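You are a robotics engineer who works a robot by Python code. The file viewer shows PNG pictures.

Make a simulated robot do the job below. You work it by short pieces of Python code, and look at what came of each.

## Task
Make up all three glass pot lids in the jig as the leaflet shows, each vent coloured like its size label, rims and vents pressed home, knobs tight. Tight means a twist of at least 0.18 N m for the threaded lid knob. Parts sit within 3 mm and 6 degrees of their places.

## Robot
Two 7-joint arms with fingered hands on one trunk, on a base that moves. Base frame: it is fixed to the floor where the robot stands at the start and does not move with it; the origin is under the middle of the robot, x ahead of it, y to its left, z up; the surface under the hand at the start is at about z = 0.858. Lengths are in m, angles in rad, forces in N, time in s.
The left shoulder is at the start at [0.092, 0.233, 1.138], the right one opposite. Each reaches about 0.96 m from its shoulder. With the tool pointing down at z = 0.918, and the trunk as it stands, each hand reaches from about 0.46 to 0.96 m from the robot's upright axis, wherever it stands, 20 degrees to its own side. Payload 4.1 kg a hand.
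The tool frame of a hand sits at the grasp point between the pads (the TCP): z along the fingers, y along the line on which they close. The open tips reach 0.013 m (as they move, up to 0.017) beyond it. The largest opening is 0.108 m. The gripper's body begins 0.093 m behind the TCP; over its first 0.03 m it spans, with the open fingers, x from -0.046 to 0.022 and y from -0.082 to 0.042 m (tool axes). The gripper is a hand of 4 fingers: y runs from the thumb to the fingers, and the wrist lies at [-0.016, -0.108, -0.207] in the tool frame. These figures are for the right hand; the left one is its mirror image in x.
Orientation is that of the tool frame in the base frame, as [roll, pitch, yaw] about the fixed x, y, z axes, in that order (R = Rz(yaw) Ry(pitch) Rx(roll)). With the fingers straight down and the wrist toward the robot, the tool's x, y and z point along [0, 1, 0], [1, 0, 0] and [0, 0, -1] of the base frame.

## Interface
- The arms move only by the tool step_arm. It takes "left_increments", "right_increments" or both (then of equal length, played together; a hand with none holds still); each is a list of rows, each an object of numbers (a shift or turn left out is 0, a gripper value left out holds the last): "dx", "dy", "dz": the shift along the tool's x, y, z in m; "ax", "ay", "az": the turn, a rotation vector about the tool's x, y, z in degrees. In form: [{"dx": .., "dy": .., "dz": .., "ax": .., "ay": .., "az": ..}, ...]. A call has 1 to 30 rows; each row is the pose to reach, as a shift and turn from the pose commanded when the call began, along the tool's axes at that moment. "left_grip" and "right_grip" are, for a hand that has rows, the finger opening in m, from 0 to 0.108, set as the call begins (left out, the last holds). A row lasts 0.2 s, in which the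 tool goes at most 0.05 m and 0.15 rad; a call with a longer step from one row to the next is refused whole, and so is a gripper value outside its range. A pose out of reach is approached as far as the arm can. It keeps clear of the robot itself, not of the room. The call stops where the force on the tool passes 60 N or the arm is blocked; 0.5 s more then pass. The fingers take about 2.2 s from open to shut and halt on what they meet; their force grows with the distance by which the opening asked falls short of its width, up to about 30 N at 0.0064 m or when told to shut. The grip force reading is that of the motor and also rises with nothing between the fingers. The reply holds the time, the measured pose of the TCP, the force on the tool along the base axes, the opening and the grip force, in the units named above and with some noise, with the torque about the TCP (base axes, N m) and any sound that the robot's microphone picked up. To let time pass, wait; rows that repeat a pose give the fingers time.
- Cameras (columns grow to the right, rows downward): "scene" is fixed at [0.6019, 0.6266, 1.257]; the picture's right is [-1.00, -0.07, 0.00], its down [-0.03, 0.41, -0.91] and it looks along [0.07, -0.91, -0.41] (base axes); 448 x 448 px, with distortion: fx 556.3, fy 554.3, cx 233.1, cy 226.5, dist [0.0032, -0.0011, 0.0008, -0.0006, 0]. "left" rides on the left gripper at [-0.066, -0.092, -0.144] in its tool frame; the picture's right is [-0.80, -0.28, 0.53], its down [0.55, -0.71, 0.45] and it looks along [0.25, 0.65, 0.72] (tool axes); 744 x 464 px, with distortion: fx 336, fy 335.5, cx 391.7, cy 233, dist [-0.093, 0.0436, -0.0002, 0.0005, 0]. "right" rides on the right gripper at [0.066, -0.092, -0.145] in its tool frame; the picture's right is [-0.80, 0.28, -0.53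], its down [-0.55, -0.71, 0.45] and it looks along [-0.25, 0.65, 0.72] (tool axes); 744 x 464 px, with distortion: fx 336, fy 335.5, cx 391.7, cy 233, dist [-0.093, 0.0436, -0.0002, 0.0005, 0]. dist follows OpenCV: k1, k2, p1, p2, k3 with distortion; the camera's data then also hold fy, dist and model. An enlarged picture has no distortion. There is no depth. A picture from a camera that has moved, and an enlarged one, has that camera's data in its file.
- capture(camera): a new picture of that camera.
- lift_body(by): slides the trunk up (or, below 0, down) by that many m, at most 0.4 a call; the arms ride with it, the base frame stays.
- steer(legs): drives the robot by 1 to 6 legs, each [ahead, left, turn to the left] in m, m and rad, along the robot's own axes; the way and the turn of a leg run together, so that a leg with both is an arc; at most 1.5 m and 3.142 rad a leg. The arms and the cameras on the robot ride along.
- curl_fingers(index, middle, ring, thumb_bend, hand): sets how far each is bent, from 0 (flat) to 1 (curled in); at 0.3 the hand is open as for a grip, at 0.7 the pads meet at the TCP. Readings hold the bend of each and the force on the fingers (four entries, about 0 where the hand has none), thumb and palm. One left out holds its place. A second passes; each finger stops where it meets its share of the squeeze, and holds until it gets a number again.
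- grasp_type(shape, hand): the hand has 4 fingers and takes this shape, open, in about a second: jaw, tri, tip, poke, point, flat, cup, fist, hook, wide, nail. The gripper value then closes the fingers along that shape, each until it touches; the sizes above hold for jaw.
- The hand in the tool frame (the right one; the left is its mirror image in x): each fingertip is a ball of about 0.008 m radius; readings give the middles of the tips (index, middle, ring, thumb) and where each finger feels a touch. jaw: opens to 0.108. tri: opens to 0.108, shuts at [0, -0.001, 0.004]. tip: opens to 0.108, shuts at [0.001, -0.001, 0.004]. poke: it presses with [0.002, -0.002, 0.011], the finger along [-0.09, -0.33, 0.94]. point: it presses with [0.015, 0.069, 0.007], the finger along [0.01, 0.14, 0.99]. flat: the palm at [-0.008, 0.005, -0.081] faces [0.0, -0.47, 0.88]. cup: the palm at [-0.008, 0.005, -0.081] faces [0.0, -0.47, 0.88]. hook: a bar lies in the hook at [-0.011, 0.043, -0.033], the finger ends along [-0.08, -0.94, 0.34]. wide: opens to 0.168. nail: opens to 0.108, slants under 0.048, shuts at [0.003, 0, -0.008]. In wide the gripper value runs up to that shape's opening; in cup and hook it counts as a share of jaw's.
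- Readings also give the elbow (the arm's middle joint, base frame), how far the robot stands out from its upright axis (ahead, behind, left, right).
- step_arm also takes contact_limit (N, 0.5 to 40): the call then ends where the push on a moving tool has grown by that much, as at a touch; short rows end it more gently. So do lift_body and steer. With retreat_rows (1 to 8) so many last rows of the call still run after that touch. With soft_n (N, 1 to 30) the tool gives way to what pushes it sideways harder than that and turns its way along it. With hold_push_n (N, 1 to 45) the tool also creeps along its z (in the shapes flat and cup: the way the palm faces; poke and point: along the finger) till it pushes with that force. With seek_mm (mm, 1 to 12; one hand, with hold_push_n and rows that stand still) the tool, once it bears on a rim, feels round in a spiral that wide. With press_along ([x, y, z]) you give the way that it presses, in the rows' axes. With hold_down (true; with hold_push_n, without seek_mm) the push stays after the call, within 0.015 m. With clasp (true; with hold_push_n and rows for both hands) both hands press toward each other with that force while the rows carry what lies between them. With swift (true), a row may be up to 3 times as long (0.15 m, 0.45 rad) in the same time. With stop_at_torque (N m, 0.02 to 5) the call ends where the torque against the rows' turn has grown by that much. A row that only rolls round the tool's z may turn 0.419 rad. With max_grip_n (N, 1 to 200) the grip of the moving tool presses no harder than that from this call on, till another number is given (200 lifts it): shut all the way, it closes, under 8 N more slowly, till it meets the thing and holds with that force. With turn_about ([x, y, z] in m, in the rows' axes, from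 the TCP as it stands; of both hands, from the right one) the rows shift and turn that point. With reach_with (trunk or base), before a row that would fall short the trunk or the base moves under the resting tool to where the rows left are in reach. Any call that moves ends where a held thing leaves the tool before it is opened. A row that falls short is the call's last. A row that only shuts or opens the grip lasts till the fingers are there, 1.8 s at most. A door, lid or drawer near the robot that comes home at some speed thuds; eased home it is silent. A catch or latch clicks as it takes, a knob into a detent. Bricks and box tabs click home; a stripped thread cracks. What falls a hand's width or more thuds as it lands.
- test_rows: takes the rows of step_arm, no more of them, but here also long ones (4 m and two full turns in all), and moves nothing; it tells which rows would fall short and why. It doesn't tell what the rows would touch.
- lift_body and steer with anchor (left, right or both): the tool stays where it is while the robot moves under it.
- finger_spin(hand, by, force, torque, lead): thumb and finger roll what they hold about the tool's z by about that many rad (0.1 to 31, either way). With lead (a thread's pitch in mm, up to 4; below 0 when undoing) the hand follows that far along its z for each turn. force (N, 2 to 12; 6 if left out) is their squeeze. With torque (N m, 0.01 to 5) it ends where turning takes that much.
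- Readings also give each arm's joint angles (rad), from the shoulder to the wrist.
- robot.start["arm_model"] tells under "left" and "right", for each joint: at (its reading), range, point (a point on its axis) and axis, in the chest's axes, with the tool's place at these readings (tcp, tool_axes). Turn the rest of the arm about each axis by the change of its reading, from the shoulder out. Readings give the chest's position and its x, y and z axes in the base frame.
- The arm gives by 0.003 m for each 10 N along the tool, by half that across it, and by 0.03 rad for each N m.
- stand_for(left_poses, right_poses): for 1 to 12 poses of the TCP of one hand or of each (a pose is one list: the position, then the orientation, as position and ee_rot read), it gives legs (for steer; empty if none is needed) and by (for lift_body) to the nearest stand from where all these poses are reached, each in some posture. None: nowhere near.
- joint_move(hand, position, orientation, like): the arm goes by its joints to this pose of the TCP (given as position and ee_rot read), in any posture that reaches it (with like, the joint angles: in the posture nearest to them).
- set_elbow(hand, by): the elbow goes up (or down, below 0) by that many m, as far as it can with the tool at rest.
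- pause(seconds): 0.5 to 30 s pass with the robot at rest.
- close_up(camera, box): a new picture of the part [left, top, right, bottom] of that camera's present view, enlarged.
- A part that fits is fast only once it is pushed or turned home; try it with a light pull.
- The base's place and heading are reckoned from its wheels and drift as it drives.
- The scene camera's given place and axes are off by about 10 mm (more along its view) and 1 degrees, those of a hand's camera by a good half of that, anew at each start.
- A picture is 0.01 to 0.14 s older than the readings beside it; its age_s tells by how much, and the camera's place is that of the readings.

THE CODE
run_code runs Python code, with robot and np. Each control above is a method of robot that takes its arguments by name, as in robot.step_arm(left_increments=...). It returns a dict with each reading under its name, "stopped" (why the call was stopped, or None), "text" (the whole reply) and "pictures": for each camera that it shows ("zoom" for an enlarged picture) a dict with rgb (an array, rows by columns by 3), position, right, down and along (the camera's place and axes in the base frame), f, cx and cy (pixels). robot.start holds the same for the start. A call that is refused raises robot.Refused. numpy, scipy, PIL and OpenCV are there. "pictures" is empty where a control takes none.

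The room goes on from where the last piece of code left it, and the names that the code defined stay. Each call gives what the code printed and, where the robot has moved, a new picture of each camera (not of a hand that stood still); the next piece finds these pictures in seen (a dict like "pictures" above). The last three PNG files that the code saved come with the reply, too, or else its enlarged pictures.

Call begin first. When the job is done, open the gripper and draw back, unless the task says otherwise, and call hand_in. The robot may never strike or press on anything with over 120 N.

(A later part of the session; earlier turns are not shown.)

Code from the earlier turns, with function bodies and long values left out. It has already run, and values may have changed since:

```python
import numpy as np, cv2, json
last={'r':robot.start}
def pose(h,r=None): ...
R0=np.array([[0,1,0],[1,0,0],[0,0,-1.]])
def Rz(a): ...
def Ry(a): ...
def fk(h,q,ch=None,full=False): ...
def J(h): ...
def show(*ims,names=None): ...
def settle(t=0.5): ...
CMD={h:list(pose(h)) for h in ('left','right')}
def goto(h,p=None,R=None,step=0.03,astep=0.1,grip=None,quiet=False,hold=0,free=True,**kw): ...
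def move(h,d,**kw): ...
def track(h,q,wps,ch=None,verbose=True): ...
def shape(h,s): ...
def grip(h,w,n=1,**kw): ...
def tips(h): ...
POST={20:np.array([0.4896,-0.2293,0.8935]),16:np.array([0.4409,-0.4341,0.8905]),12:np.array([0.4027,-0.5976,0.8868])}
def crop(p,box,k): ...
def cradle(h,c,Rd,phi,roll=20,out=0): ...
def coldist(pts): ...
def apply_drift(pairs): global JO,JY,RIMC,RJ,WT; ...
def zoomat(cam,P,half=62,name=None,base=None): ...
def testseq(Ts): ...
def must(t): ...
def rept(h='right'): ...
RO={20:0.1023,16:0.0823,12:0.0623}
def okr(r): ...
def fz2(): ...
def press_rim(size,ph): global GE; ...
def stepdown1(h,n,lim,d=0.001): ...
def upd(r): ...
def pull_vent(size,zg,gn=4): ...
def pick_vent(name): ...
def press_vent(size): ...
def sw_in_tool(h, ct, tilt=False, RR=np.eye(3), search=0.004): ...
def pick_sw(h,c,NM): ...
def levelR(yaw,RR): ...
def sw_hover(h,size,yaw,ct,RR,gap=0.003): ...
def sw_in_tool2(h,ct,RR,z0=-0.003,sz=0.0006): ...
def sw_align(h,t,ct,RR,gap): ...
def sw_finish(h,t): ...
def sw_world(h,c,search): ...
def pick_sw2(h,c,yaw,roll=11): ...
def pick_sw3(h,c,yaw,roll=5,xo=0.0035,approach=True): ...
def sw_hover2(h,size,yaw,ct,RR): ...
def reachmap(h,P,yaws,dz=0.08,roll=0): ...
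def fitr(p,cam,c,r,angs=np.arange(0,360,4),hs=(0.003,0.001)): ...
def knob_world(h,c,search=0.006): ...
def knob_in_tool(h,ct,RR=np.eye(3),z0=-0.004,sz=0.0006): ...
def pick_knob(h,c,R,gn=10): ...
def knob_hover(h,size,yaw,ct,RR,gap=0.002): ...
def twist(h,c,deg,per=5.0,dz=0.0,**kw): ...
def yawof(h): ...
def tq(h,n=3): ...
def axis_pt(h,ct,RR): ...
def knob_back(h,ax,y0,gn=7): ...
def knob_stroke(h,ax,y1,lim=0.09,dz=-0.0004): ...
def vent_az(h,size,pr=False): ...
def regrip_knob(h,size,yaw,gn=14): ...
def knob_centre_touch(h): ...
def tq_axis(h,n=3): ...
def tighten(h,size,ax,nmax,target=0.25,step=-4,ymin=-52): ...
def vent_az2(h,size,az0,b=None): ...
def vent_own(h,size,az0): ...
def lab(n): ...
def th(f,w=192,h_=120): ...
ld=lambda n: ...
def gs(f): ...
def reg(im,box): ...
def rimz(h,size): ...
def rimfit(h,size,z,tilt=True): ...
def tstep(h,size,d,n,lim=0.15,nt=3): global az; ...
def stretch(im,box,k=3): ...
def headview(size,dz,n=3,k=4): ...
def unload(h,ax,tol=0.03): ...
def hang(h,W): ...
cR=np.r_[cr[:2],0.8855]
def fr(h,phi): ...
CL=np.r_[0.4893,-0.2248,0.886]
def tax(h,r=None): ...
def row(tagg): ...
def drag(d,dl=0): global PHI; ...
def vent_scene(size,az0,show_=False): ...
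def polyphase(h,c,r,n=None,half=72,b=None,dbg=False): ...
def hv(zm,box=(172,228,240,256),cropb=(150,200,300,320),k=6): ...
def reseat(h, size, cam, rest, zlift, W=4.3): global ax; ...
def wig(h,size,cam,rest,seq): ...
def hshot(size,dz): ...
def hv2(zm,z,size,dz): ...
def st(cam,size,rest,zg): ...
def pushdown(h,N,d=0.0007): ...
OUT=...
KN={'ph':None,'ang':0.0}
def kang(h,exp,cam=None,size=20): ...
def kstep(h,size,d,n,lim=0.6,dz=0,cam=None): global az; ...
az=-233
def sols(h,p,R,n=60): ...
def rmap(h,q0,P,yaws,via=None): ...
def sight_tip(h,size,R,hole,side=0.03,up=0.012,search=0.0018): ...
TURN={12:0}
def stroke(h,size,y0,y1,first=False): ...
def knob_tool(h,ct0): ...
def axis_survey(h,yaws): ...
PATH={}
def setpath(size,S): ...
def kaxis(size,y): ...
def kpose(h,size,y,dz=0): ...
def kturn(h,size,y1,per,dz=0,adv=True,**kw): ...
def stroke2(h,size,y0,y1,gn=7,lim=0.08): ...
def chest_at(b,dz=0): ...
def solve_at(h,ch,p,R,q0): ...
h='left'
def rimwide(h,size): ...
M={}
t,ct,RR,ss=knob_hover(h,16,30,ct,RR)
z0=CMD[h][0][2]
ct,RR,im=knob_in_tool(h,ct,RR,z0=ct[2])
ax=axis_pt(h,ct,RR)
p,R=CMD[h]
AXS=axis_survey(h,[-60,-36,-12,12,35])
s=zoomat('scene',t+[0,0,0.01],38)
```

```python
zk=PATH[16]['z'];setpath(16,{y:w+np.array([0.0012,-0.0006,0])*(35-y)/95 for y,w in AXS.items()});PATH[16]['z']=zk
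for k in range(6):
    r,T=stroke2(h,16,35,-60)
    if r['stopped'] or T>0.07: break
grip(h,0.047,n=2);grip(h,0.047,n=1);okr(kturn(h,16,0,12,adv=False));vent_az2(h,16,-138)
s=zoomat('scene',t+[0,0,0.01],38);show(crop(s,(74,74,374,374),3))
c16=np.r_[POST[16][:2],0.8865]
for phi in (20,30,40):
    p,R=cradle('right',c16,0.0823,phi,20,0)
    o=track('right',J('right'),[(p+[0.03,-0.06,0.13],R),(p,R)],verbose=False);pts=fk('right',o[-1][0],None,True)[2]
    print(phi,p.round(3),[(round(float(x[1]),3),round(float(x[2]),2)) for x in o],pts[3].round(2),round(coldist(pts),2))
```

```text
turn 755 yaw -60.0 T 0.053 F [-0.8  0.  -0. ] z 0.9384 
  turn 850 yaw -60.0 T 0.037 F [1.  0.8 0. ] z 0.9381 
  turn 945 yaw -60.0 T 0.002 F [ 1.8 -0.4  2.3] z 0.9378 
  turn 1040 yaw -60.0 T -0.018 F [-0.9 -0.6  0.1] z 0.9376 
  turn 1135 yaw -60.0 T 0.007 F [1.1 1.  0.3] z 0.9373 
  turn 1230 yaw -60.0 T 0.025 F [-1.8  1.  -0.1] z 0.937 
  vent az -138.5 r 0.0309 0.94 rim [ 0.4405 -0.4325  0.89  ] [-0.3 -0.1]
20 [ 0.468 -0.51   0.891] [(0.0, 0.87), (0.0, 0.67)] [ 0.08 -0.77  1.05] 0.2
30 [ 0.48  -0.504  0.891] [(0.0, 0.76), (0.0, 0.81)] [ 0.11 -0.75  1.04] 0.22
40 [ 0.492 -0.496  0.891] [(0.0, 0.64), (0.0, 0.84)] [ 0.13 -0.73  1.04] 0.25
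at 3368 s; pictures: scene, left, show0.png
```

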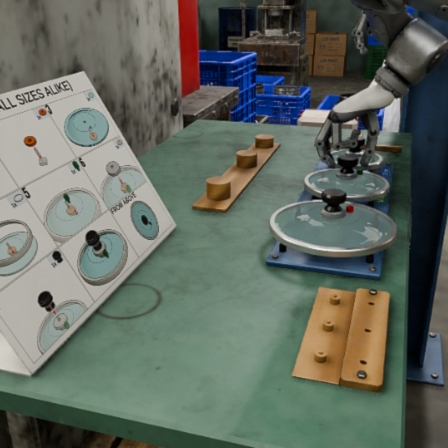

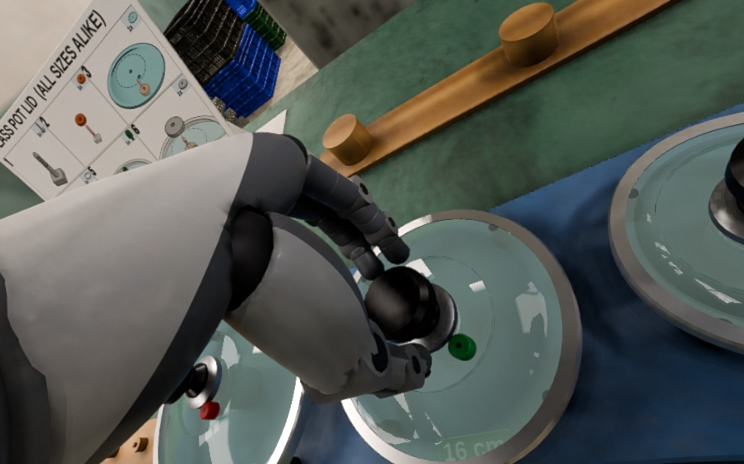

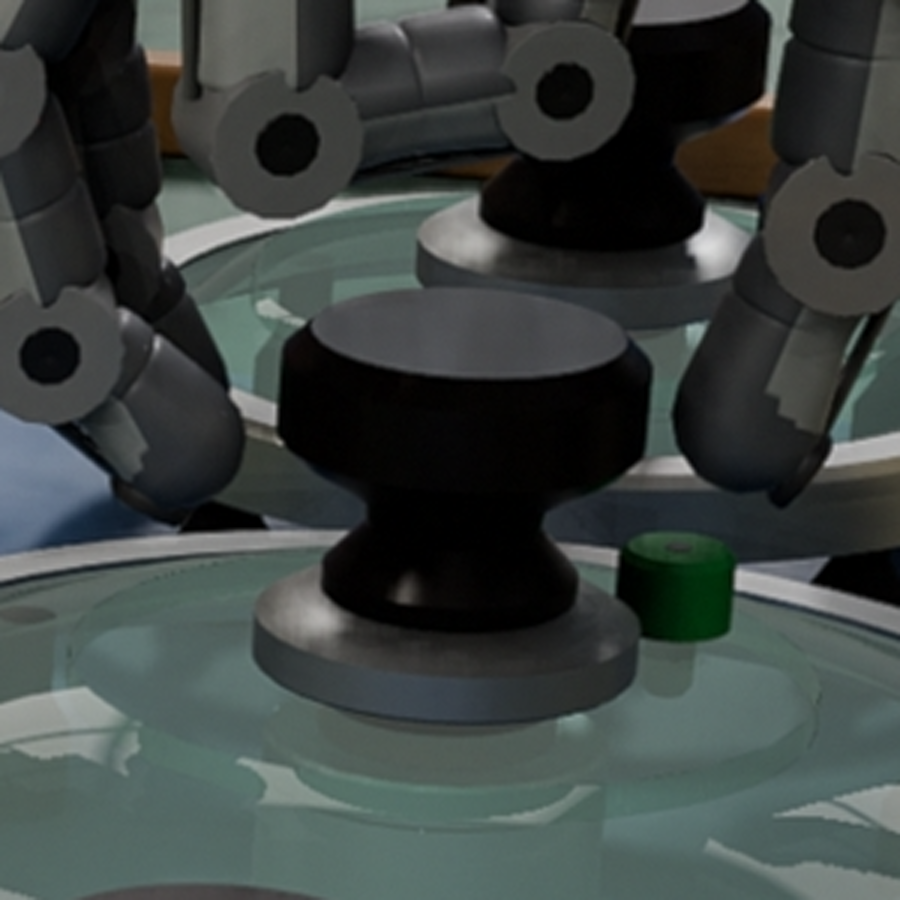

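```python
okr(kturn('left',16,-12,12,adv=False))
shape('right','tip');grip('right',0.042,n=3);upd(robot.curl_fingers(hand='right',ring=0.95));settle();print(tips('right').round(4))
PHI=48;ROLL=20
p,R=cradle('right',c16,0.0823,PHI,ROLL,0.012)
W=[(np.array([0.50,-0.66,1.08]),Rz(20)@R0@Ry(10)),(p+[0.025,-0.03,0.12],R),(p+[0,0,0.04],R),(p,R),cradle('right',c16,0.0823,PHI,ROLL,-0.008)]
must(testseq([{'right':w} for w in W]))
for o in track('right',J('right'),W,verbose=False): pts=fk('right',o[0],None,True)[2];print(pts[3].round(2),round(coldist(pts),2))
okr(goto('right',*W[0],quiet=True));okr(goto('right',*W[1],step=0.02,quiet=True));okr(goto('right',*W[2],step=0.012));print(last['r']['right_elbow'])
print(rimfit('right',16,0.889))
```

```text
[[-0.0001  0.0293  0.0046]
 [-0.01   -0.0039 -0.0504]
 [-0.0271 -0.0137 -0.0604]
 [-0.0019 -0.0287  0.0032]]
(9, 'every row is in reach')
[ 0.09 -0.77  1.18] 0.2
[ 0.19 -0.69  1.13] 0.31
[ 0.17 -0.71  1.07] 0.28
[ 0.16 -0.7   1.04] 0.28
[ 0.15 -0.71  1.04] 0.27
right t 3380.1 pos [0.5101, -0.4953, 0.931] rpy [-179.5  -20.1  135.7] F [0.1, -0.4, -0.4] T [-0.03, 0.01, 0.0] w 0.0428 gf 0.1 ff [0.0, 0.0, 0.0, 0.1, 0.1, 0.0] stop None
[0.162, -0.7034, 1.0591]
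(array([ 0.4414, -0.4326,  0.8889]), array([-0.2, -0.3]), [(82, 0.01, 0.17), (73, -0.01, 0.21)])
at 3381 s; pictures: scene, right, left
```

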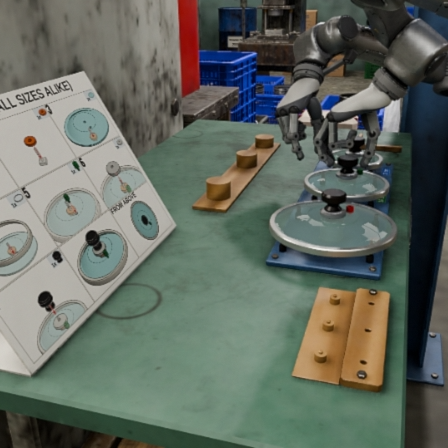

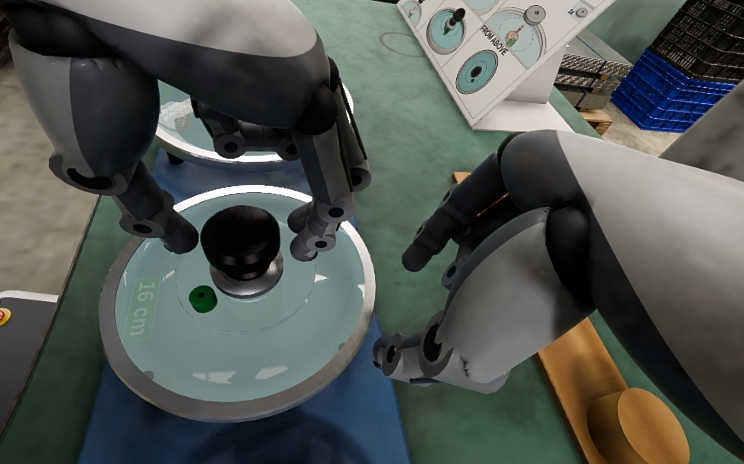

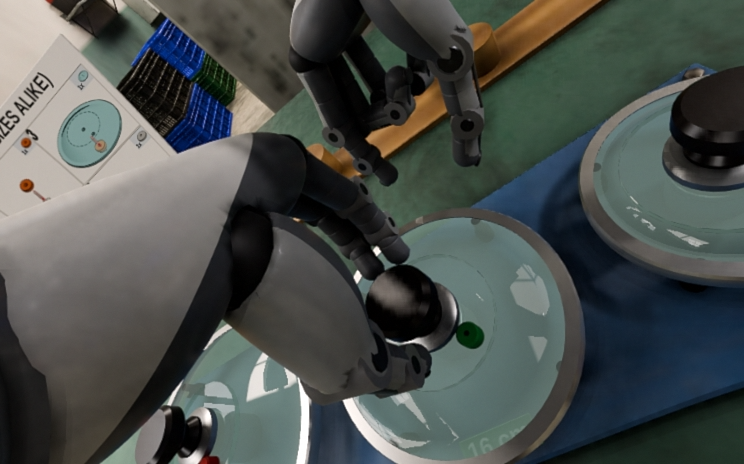

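```python
def hold_rim(size,N,out0=0.005):
    global cR,OUT,CL
    cr,tl,st_=rimfit('right',size,0.889);cR=np.r_[cr[:2],cr[2]-0.0035]+(CMD['right'][0]-pose('right')[0])*0.5
    p,R=cradle('right',cR,RO[size],PHI,ROLL,out0+0.002)
    okr(goto('right',p+[0,0,0.015],R,step=0.008,quiet=True));okr(goto('right',p,R,step=0.004,contact_limit=2,quiet=True))
    cr,tl,st_=rimfit('right',size,0.889);cR=np.r_[cr[:2],cr[2]-0.0035];CL=np.r_[POST[size][:2],0.886];print('  rim',cr,tl);OUT=out0;press_rim(size,N)
def press_rim(size,N):
    global OUT
    for k in range(16):
        OUT-=0.0012
        okr(goto('right',*cradle('right',cR,RO[size],PHI,ROLL,OUT),step=0.001,quiet=True,free=False));settle(0.6)
        if -fr('right',PHI)[1]>N: break
    print('  out',round(OUT*1000,1),fr('right',PHI),last['r']['right_finger forces'],rimfit('right',size,0.889)[:2])
def ventR(size,az0): return float(vent_own('right',size,az0)[0])
def kstep2(h,size,d,n,lim,dz=0,ymin=-64):
    global az,ax
    for k in range(n):
        if yawof(h)+d<ymin: return False
        okr(kturn(h,size,yawof(h)+d,1.4,dz=dz));r=last['r']
        ax=kaxis(size,yawof(h));off=CMD[h][1]@knob_centre_touch(h)
        tt=lambda: last['r'][h+'_wrist_torque'][2]-np.cross(off,last['r'].get(h+'_mean force',last['r'][h+'_ft_force']))[2]
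        t0=tt();settle();t1=tt();ka=kang(h,d*0.75,cam='right',size=size);az=ventR(size,az)
        print(round(yawof(h)),np.round([t0,t1],3),np.round(last['r'][h+'_mean force'],1),'knob',ka,'vent',az,'FR',fr('right',PHI),'gf',last['r'][h+'_gripper_force'])
        if (t0+t1)/2>lim: return True
    return False
hold_rim(16,3.0)
az=-139;az=ventR(16,az);print(az)
okr(kturn(h,16,-6,12,adv=False));grip(h,0.0,n=4,max_grip_n=10);settle()
r=kturn(h,16,-62,2.0,dz=-0.0004,stop_at_torque=0.06);print(TURN,tq_axis(h,3)[:2],ventR(16,az))
```

```text
rim [ 0.4408 -0.4326  0.8885] [-0.3 -0.2]
  out 0.2 [-0.7 -4.4  0.1] [1.5, 0.1, 0.1, 0.1, 2.7, 0.0] (array([ 0.4399, -0.4314,  0.8894]), array([-0.3, -0.3]))
-138.5
{12: np.float64(1387.5925784711637), 16: np.float64(1286.032040335423)} (np.float64(0.056321749896134386), array([-1.2667, -1.86  , -0.12  ])) -138.5
at 3403 s; pictures: scene, right, left, 5371_zoom.png, 5380_zoom.png
```

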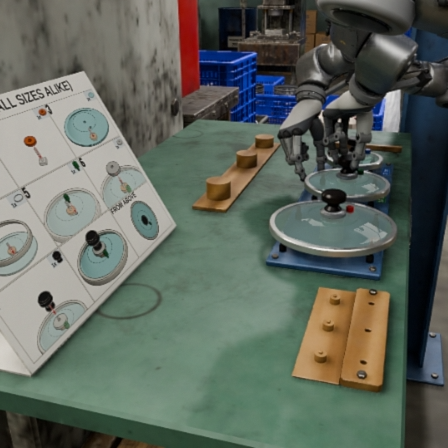

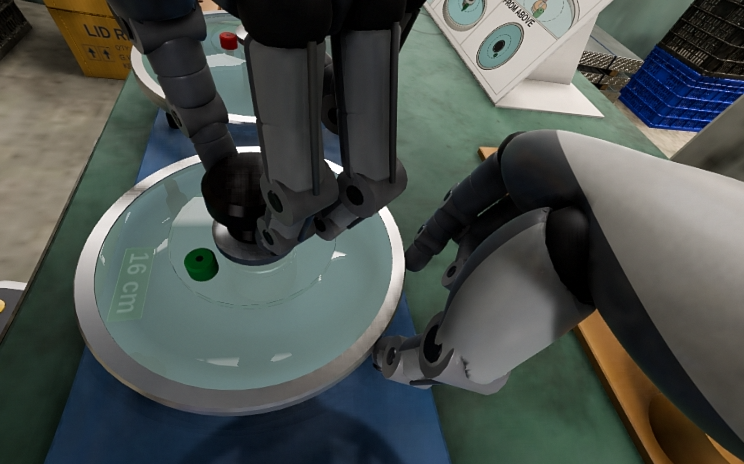

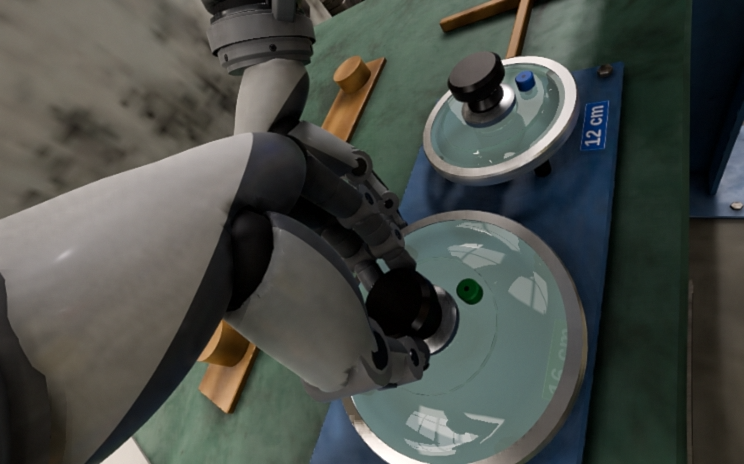

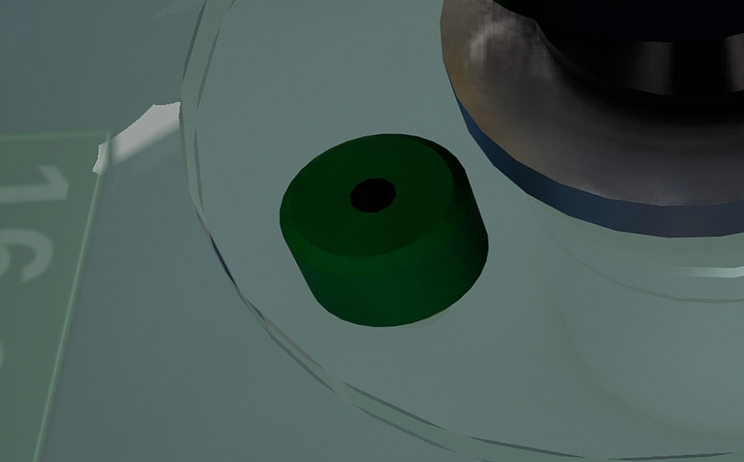

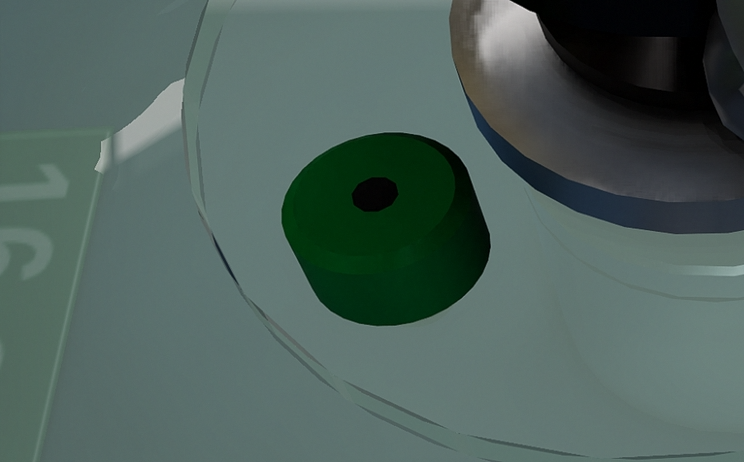

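```python
def kang(h,exp,cam=None,size=20):
    c=np.r_[ax[:2],POST[size][2]+0.0465];o=[]
    for cm in ('right','left'):
        try: o.append(polyphase(cm,c,0.017,32))
        except Exception: pass
        if o and abs(o[-1][1]-0.032)<0.004: break
    ph,amp=min(o,key=lambda x:abs(x[1]-0.032))
    if KN['ph'] is not None:
        d=(ph-KN['ph']-exp+5.625)%11.25-5.625+exp;KN['ang']+=d
    KN['ph']=ph;return round(KN['ang'],1),amp
CURVE={16:[],12:[]}
def kstep2(h,size,d,n,lim,dz=0,ymin=-64):
    global az,ax
    for k in range(n):
        if yawof(h)+d<ymin: return False
        okr(kturn(h,size,yawof(h)+d,1.6,dz=dz))
        ax=kaxis(size,yawof(h));off=CMD[h][1]@knob_centre_touch(h)
        tt=lambda: last['r'][h+'_wrist_torque'][2]-np.cross(off,last['r'].get(h+'_mean force',last['r'][h+'_ft_force']))[2]
        t0=tt();settle();t1=tt();tr=tax('right');settle();t2=tt();tr=(tr+tax('right'))/2
        ka=kang(h,d*0.8,size=size);az=ventR(size,az);CURVE[size].append((TURN[size],ka[0],t0,t1,t2,tr,az))
        print(round(TURN[size]),round(yawof(h)),np.round([t0,t1,t2],3),'TR',round(tr,2),np.round(last['r'][h+'_mean force'],1),'knob',ka,'vent',az,'FRn',-fr('right',PHI)[1],'gf',last['r'][h+'_gripper_force'])
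        if (t0+t1)/2>lim: return True
    return False
def newgrip(h,size,y0,gn,dz):
    global ax
    T=tq_axis(h,2)[0]
    if T>0.06: okr(kturn(h,size,yawof(h)+T/0.06,1.5,dz=dz,adv=False))
    grip(h,0.047,n=2);grip(h,0.047,n=1);okr(kturn(h,size,y0,12,adv=False));grip(h,0.0,n=4,max_grip_n=gn);grip(h,0.0,n=2);settle()
    okr(goto(h,*kpose(h,size,y0,dz),step=0.0007,quiet=True,free=False));settle();ax=kaxis(size,y0);print('  grip',last['r'][h+'_mean force'],last['r'][h+'_gripper_force'],kang(h,0,size=size))
KN={'ph':None,'ang':0.0}
newgrip(h,16,-6,16,-0.0015);kstep2(h,16,-8,7,0.2,dz=-0.0015)
newgrip(h,16,-6,20,-0.0015);kstep2(h,16,-8,7,0.2,dz=-0.0015)
```

```text
grip [0.25, -0.42, 2.2] 15.9 (0.0, 0.032)
1294 -14 [0.07  0.01  0.039] TR 0.0 [-0.1 -0.5  2.8] knob (-6.9, 0.034) vent -138.5 FRn 4.5 gf 16.5
1302 -22 [0.026 0.057 0.007] TR -0.0 [ 0.3 -1.   0.3] knob (-15.4, 0.033) vent -138.4 FRn 4.2 gf 16.6
1310 -30 [0.018 0.04  0.089] TR -0.0 [ 0.6 -0.6  2.6] knob (-23.0, 0.034) vent -138.5 FRn 4.1 gf 16.3
1318 -38 [0.037 0.059 0.038] TR -0.03 [ 0.4 -1.   2.8] knob (-31.2, 0.033) vent -138.4 FRn 3.9 gf 16.2
1326 -46 [ 0.079  0.049 -0.002] TR -0.01 [ 0.1 -0.7  2.4] knob (-39.5, 0.035) vent -138.6 FRn 4.1 gf 15.8
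1334 -54 [0.016 0.056 0.077] TR -0.02 [-0.9 -2.   0.4] knob (-46.3, 0.029) vent -138.6 FRn 4.1 gf 15.7
1342 -62 [0.033 0.056 0.036] TR 0.02 [-0.9 -1.7  0.3] knob (-54.8, 0.029) vent -138.5 FRn 3.8 gf 16.2
  grip [-2.27, 1.13, 4.05] 20.3 (-54.5, 0.034)
1350 -14 [0.048 0.046 0.057] TR 0.01 [-3.   0.7  3.4] knob (-61.5, 0.03) vent -138.6 FRn 4.7 gf 20.3
1358 -22 [0.069 0.069 0.039] TR 0.0 [-3.8 -0.3  4.8] knob (-69.3, 0.033) vent -138.5 FRn 4.5 gf 20.6
1366 -30 [0.044 0.011 0.062] TR -0.03 [-1.1  0.   4.5] knob (-77.4, 0.033) vent -138.6 FRn 4.1 gf 19.9
1374 -38 [0.053 0.012 0.052] TR -0.03 [-1.2  0.8  4.6] knob (-85.2, 0.032) vent -138.7 FRn 4.4 gf 20.1
1382 -46 [0.044 0.074 0.063] TR -0.03 [-1.3  2.   4.8] knob (-93.5, 0.029) vent -138.6 FRn 4.5 gf 20.3
1390 -54 [0.048 0.028 0.078] TR -0.02 [-1.6  2.   2.6] knob (-101.6, 0.035) vent -138.5 FRn 4.6 gf 19.7
1398 -62 [0.059 0.049 0.069] TR -0.02 [-1.8  2.5  4. ] knob (-109.0, 0.03) vent -138.5 FRn 4.7 gf 19.9
at 3458 s; pictures: scene, 5498_zoom.png, 5503_zoom.png, 5505_zoom.png
```

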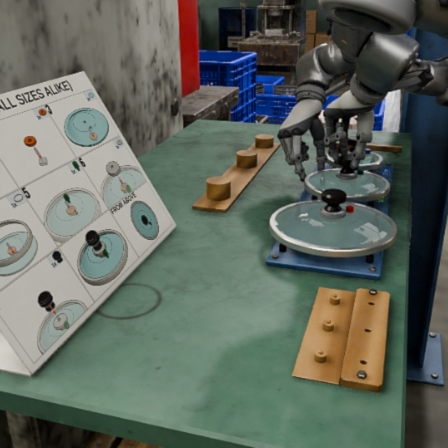

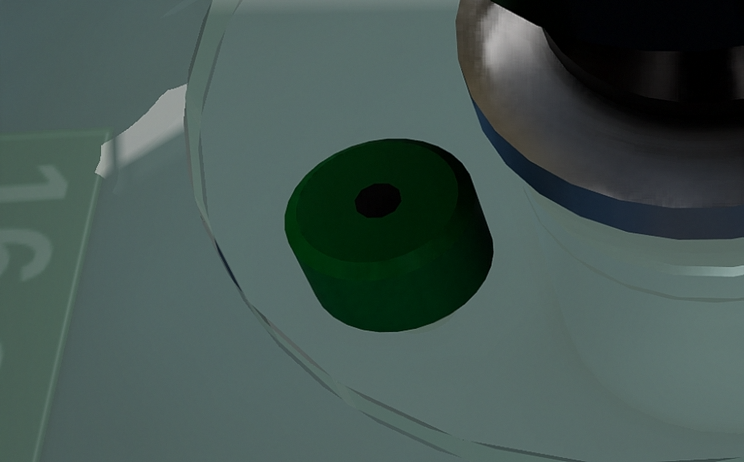

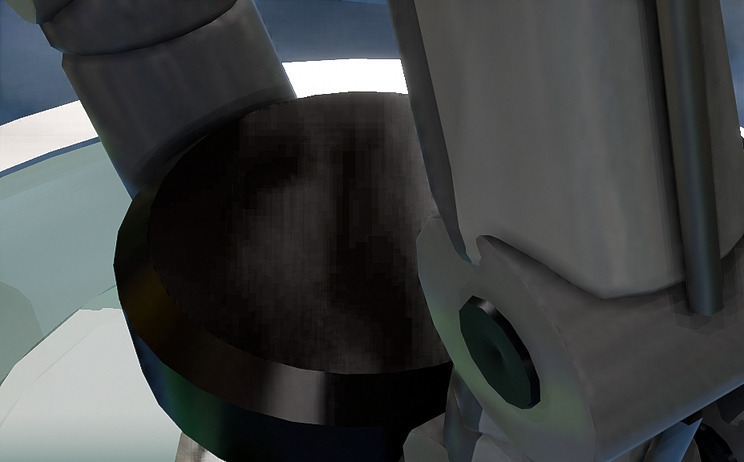

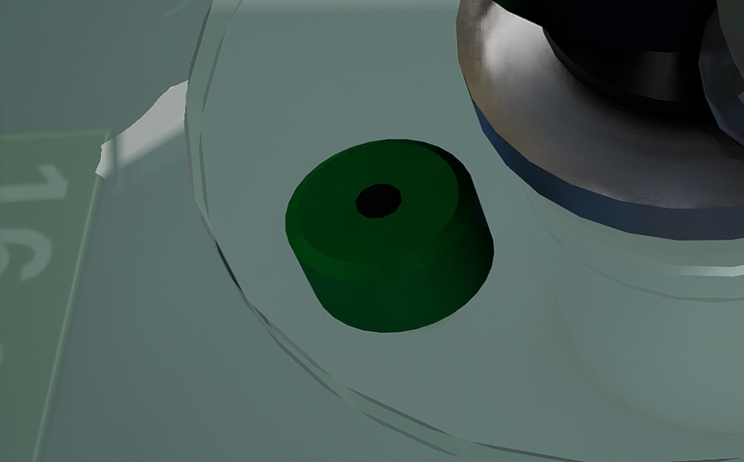

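```python
newgrip(h,16,-6,22,-0.0015);done=kstep2(h,16,-8,7,0.2,dz=-0.0015)
if not done:
    press_rim(16,5.5)
    newgrip(h,16,-6,24,-0.0015);done=kstep2(h,16,-8,7,0.2,dz=-0.0015)
```

```text
grip [0.22, 1.32, 2.48] 22.4 (-107.2, 0.033)
1406 -14 [ 0.054  0.064 -0.007] TR -0.01 [0.4 1.7 2. ] knob (-114.7, 0.033) vent -138.1 FRn 3.9 gf 22.2
1414 -22 [0.097 0.056 0.096] TR -0.06 [1.9 2.4 3. ] knob (-123.1, 0.033) vent -138.3 FRn 4.0 gf 21.8
1422 -30 [0.103 0.079 0.089] TR -0.03 [ 0.8 -1.2  3.3] knob (-131.2, 0.034) vent -138.5 FRn 3.9 gf 21.7
1430 -38 [0.089 0.139 0.13 ] TR -0.01 [ 0.3 -0.5  2.9] knob (-138.7, 0.03) vent -138.5 FRn 3.7 gf 22.1
1438 -46 [0.081 0.1   0.13 ] TR -0.03 [-0.7  0.6  2.5] knob (-146.5, 0.031) vent -138.6 FRn 3.5 gf 22.3
1446 -54 [0.098 0.119 0.109] TR -0.08 [-0.6 -0.2  0.5] knob (-154.8, 0.04) vent -138.8 FRn 4.0 gf 21.8
1454 -62 [0.141 0.139 0.149] TR -0.05 [-0.7 -0.3  2.8] knob (-162.8, 0.028) vent -138.7 FRn 3.5 gf 22.2
  out -1.0 [-0.4 -6.1  0.1] [2.8, 0.0, 0.0, 0.0, 3.0, 0.0] (array([ 0.4398, -0.4315,  0.8888]), array([-0.3, -0.2]))
  grip [-0.16, -0.1, 4.31] 23.9 (-160.7, 0.031)
1462 -14 [0.15 0.06 0.08] TR -0.03 [ 0.1 -0.6  5. ] knob (-167.9, 0.032) vent -139.0 FRn 5.1 gf 24.3
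1470 -22 [0.148 0.186 0.166] TR -0.1 [-0.3 -4.2  2.7] knob (-175.1, 0.033) vent -139.4 FRn 4.5 gf 24.1
1478 -30 [0.207 0.196 0.197] TR -0.11 [-1.8 -1.3  3.1] knob (-182.7, 0.03) vent -139.3 FRn 4.8 gf 24.2
at 3505 s; pictures: scene, left, 5602_zoom.png, 5607_zoom.png, 5609_zoom.png
```

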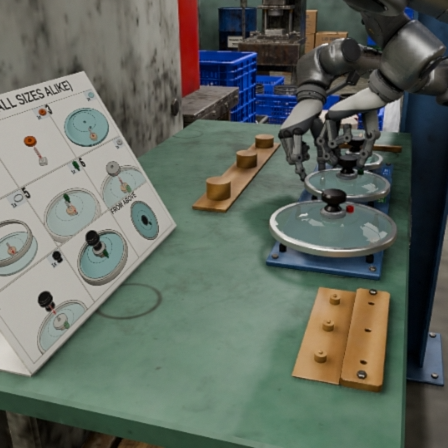

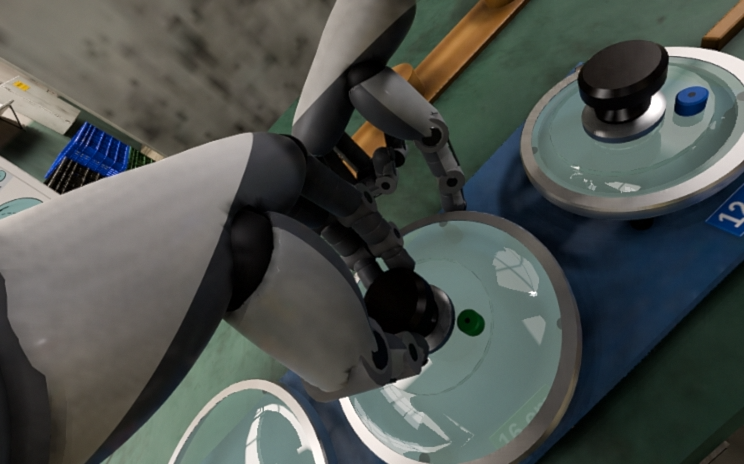

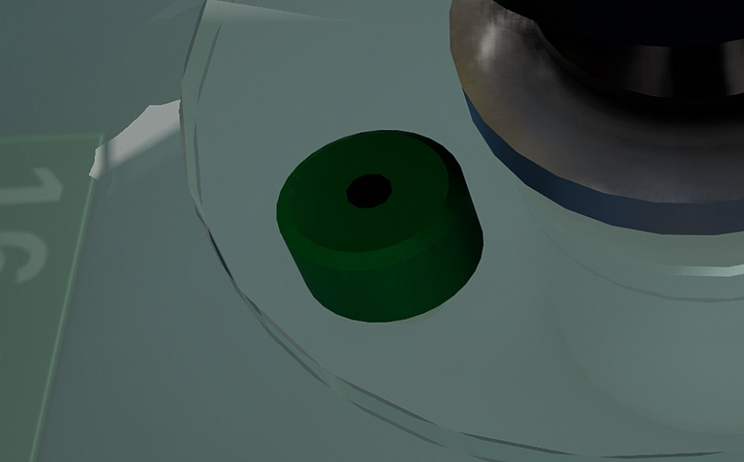

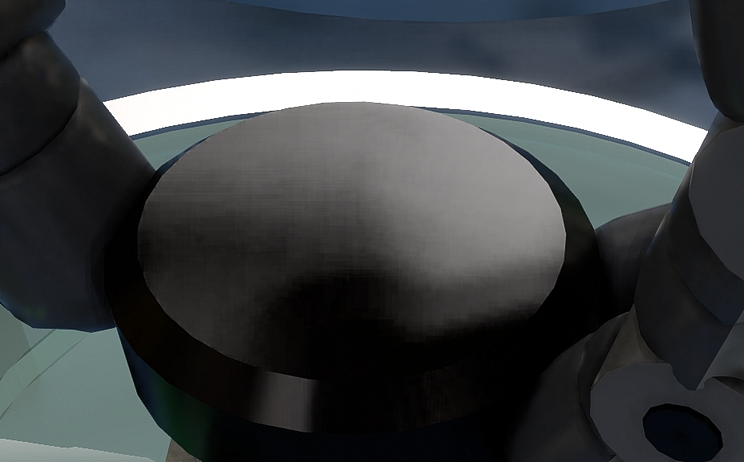

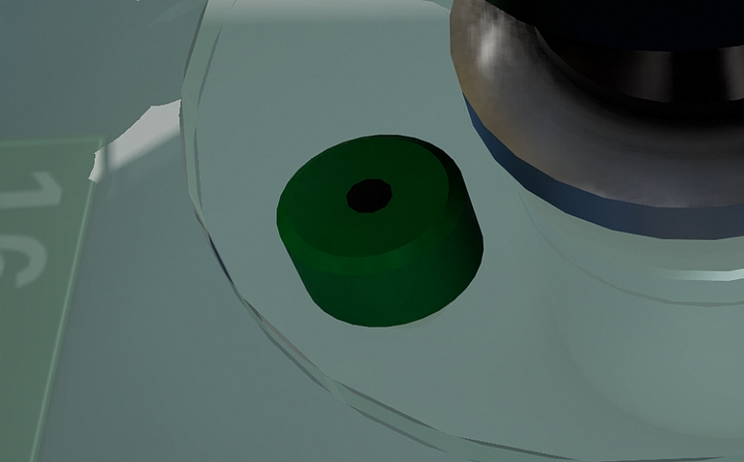

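```python
press_rim(16,12)
def log2(tagg,exp):
    global az
    off=CMD[h][1]@knob_centre_touch(h);tt=lambda: last['r'][h+'_wrist_torque'][2]-np.cross(off,last['r'].get(h+'_mean force',last['r'][h+'_ft_force']))[2]
    t0=tt();settle();t1=tt();tr=tax('right');settle();t2=tt();tr=(tr+tax('right'))/2
    ka=kang(h,exp,size=16);az=ventR(16,az)
    print(tagg,np.round([t0,t1,t2],3),'TR',round(tr,2),np.round(last['r'][h+'_mean force'],1),'knob',ka,'vent',az,'FR',fr('right',PHI))
log2('start',0)
okr(kturn(h,16,yawof(h)-3,1.5,dz=-0.0015));log2('M2',-2)
for k in range(8):
    drag(-2);log2('drag %d'%PHI,-1)
```

```text
out -5.8 [ -0.6 -13.5   0.3] [6.3, 0.0, 0.0, 0.0, 6.7, 0.1] (array([ 0.439 , -0.43  ,  0.8892]), array([-0.,  0.]))
start [0.097 0.096 0.136] TR -0.01 [-1.4  1.5  4. ] knob (-184.6, 0.029) vent -139.4 FR [ -1.1 -13.4   0. ]
M2 [0.143 0.125 0.107] TR -0.06 [-1.4  1.   4. ] knob (-187.9, 0.032) vent -139.5 FR [ -1.4 -13.6  -0. ]
drag 46 [0.024 0.038 0.067] TR 0.05 [-1.6  1.   3.4] knob (-188.7, 0.033) vent -141.0 FR [ -0.7 -14.9  -0. ]
drag 44 [0.007 0.016 0.045] TR 0.08 [-1.8  0.6  3.6] knob (-189.0, 0.031) vent -142.6 FR [ -0.4 -14.1   0.2]
drag 42 [-0.042 -0.064 -0.103] TR 0.21 [-1.3 -0.2  3. ] knob (-189.0, 0.034) vent -144.0 FR [  0.9 -13.1   0.2]
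drag 40 [-0.133 -0.085 -0.094] TR 0.22 [-1.3 -0.4  2.9] knob (-188.9, 0.032) vent -145.8 FR [  0.7 -11.7   0.1]
drag 38 [-0.126 -0.124 -0.066] TR 0.2 [-1.8 -0.6  3.4] knob (-189.2, 0.033) vent -137.9 FR [  0.6 -13.6  -0.1]
drag 36 [-0.117 -0.134 -0.064] TR 0.26 [-1.1 -0.6  2.6] knob (-189.5, 0.034) vent -139.4 FR [  1.1 -11.8   0.8]
drag 34 [-0.127 -0.064 -0.095] TR 0.21 [-1.5 -0.4  2.8] knob (-189.5, 0.033) vent -141.0 FR [  0.2 -13.2   0.1]
drag 32 [-0.092 -0.083 -0.093] TR 0.2 [-1.  -0.6  2.7] knob (-190.8, 0.031) vent -142.9 FR [  0.8 -12.    0.9]
at 3532 s; pictures: scene, right, left, 5686_zoom.png, 5691_zoom.png, 5693_zoom.png
```

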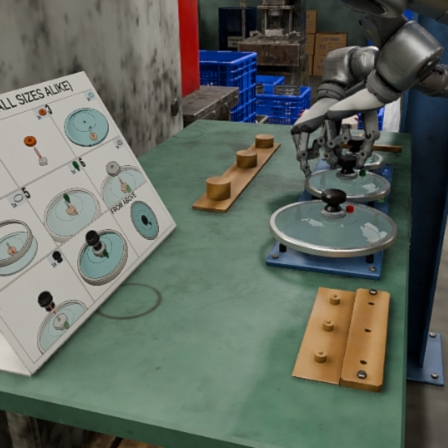

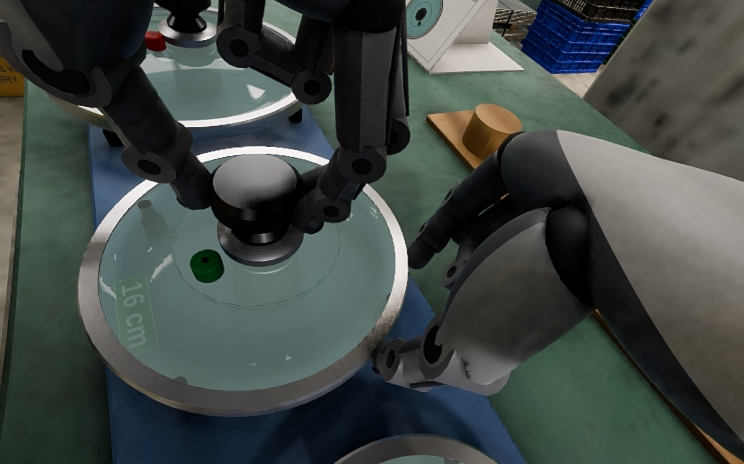

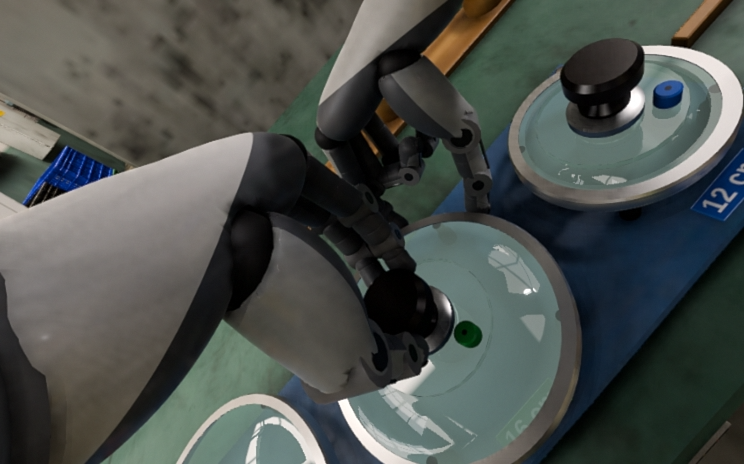

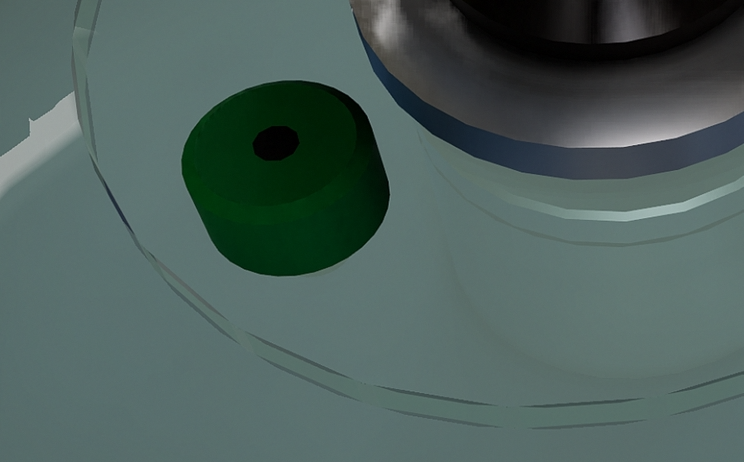

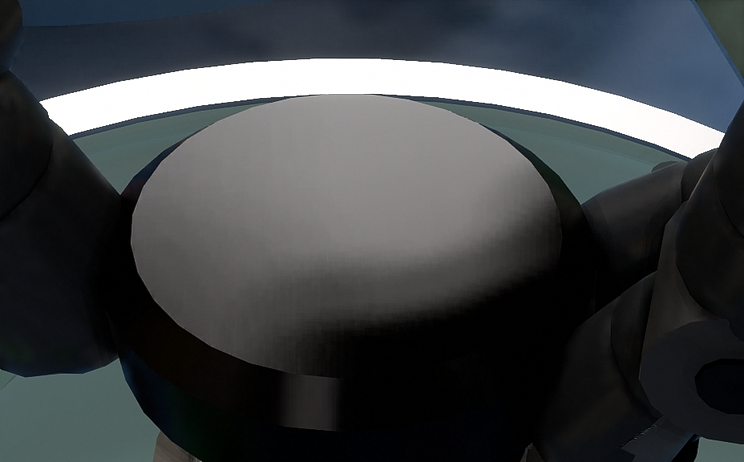

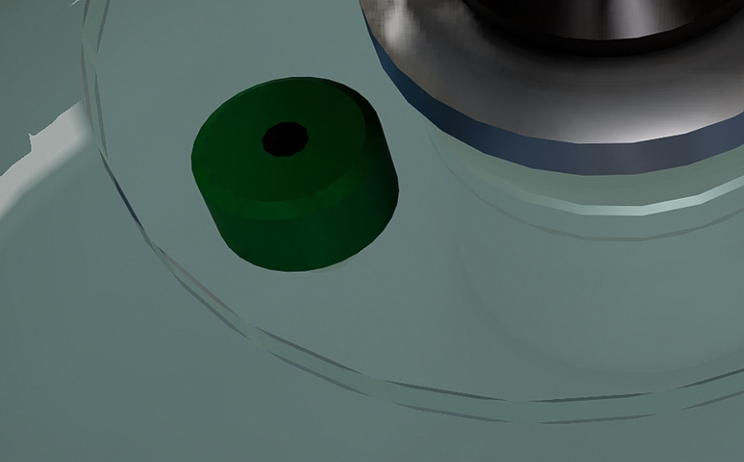

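```python
def ventR(size,az0):
    o=[vent_own('right',size,az0+d) for d in (0,)]
    if abs(o[0][1]-31)>0.8: o+=[vent_own('right',size,az0+d) for d in (-8,8)]
    return float(min(o,key=lambda v:abs(v[1]-31)-v[2])[0])
az=-153;az=ventR(16,az);print(az)
for k in range(9):
    d=min(3,max(0.8,-136.5-az));drag(d);az+=d*0.8;log2('back %d'%PHI,0.5)
    if az>-137: break
```

```text
-153.0
back 35 [0.026 0.017 0.047] TR -0.06 [-1.2  0.6  2.7] knob (-189.9, 0.029) vent -151.7 FR [ -0.7 -12.9  -0.2]
back 38 [0.14  0.108 0.138] TR -0.28 [-1.   0.2  2.6] knob (-188.8, 0.032) vent -149.6 FR [ -3.  -11.9   0.7]
back 41 [0.135 0.157 0.144] TR -0.34 [-2.3 -1.   1.9] knob (-187.3, 0.033) vent -148.0 FR [ -2.1 -11.5   0. ]
back 44 [0.293 0.352 0.253] TR -0.38 [-2.2 -1.3  1.7] knob (-186.3, 0.032) vent -146.8 FR [ -2.8 -12.9   0.4]
back 47 [0.282 0.256 0.266] TR -0.37 [-1.6 -1.5  2. ] knob (-185.9, 0.029) vent -146.5 FR [ -2.3 -11.4   1.2]
back 50 [0.323 0.26  0.26 ] TR -0.38 [-2.9 -1.8  1.9] knob (-186.1, 0.034) vent -146.0 FR [ -1.5 -15.2   0.2]
back 53 [0.161 0.17  0.12 ] TR -0.3 [-3.3 -1.9  1.7] knob (-186.8, 0.032) vent -144.2 FR [ -1.  -13.1   0.1]
back 56 [0.114 0.122 0.052] TR -0.3 [-2.5 -2.1  1.8] knob (-187.3, 0.031) vent -142.1 FR [ -1.5 -13.2   0.7]
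back 59 [ 0.099  0.057 -0.001] TR -0.26 [-2.8 -2.   1.9] knob (-187.7, 0.029) vent -139.1 FR [ -0.9 -13.3   1.1]
at 3554 s; pictures: scene, right, 5752_zoom.png, 5757_zoom.png, 5759_zoom.png
```

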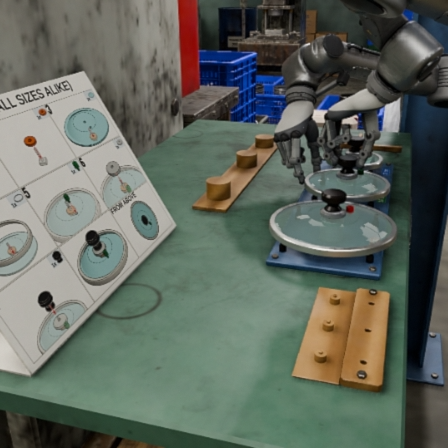

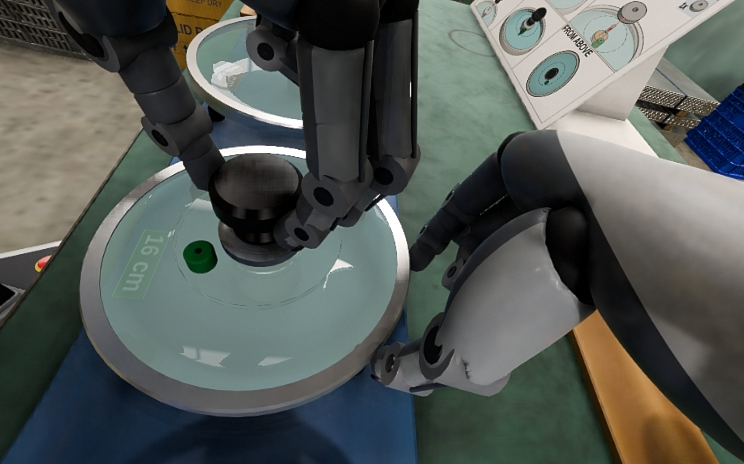

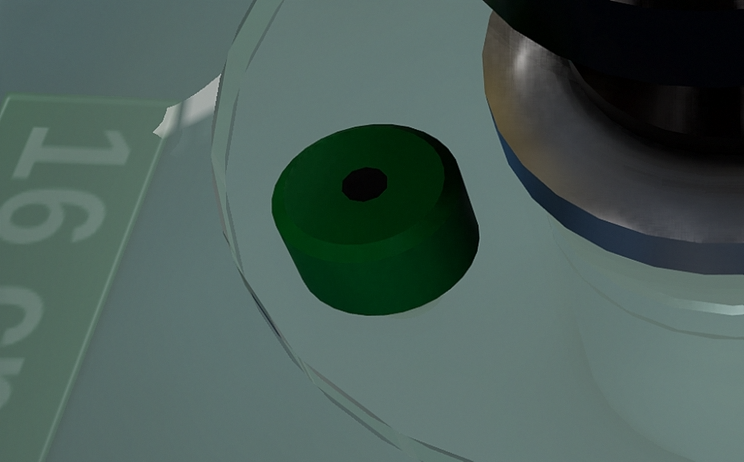

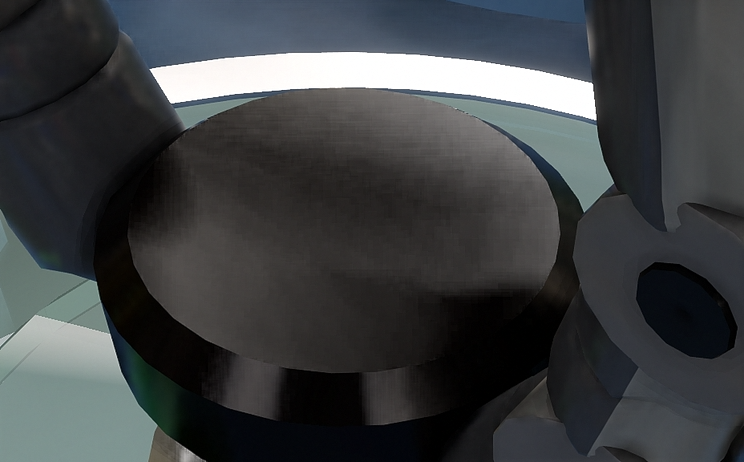

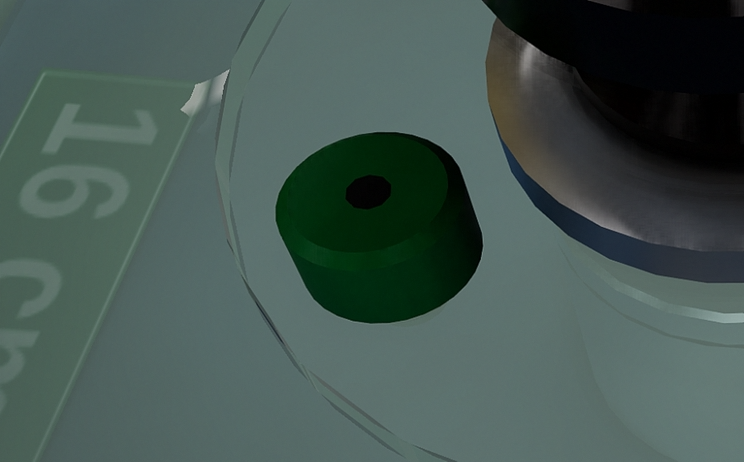

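```python
def ease_rim(size,N):
    global OUT
    for k in range(8):
        if -fr('right',PHI)[1]<N+1: break
        OUT+=0.0012;goto('right',*cradle('right',cR,RO[size],PHI,ROLL,OUT),step=0.001,quiet=True,free=False);settle(0.6)
    print('  out',round(OUT*1000,1),fr('right',PHI))
ease_rim(16,10)
done=kstep2(h,16,-7,7,0.42,dz=-0.002)
if not done: newgrip(h,16,-6,28,-0.0025);done=kstep2(h,16,-7,8,0.42,dz=-0.0025)
```

```text
out -3.4 [-0.4 -7.2 -0.3]
1488 -40 [0.119 0.159 0.148] TR -0.08 [-3.7 -3.8  2.2] knob (-193.6, 0.033) vent -138.6 FRn 7.8 gf 23.6
1495 -47 [0.17  0.224 0.213] TR -0.19 [-2.5 -1.9  2.6] knob (-199.8, 0.029) vent -138.7 FRn 7.5 gf 24.1
1502 -54 [0.26  0.239 0.249] TR -0.17 [-3.7 -1.2  2.3] knob (-206.8, 0.036) vent -138.8 FRn 7.8 gf 23.8
1509 -61 [0.218 0.277 0.236] TR -0.22 [-5.1 -0.8  2.6] knob (-212.7, 0.027) vent -138.9 FRn 8.0 gf 24.0
Traceback (most recent call last):
  File "code298", line 9, in <module>
    if not done: newgrip(h,16,-6,28,-0.0025);done=kstep2(h,16,-7,8,0.42,dz=-0.0025)
                 ~~~~~~~^^^^^^^^^^^^^^^^^^^^
  File "code294", line 28, in newgrip
    grip(h,0.047,n=2);grip(h,0.047,n=1);okr(kturn(h,size,y0,12,adv=False));grip(h,0.0,n=4,max_grip_n=gn);grip(h,0.0,n=2);settle()
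                                            ~~~~~^^^^^^^^^^^^^^^^^^^^^^^^
  File "code283", line 10, in kturn
    r=run({h:[kpose(h,size,y,dz+(0.001*(y-y0)/360 if adv else 0)) for y in ys]},free=False,**kw)
  File "code21", line 8, in run
    r=upd(robot.step_arm(**a,**kw))
          ~~~~~~~~~~~~~~^^^^^^^^^^
Refused: row 1 steps farther than a row can; nothing moved
at 3572 s; pictures: scene, left, 5792_zoom.png, 5794_zoom.png, 5796_zoom.png
```

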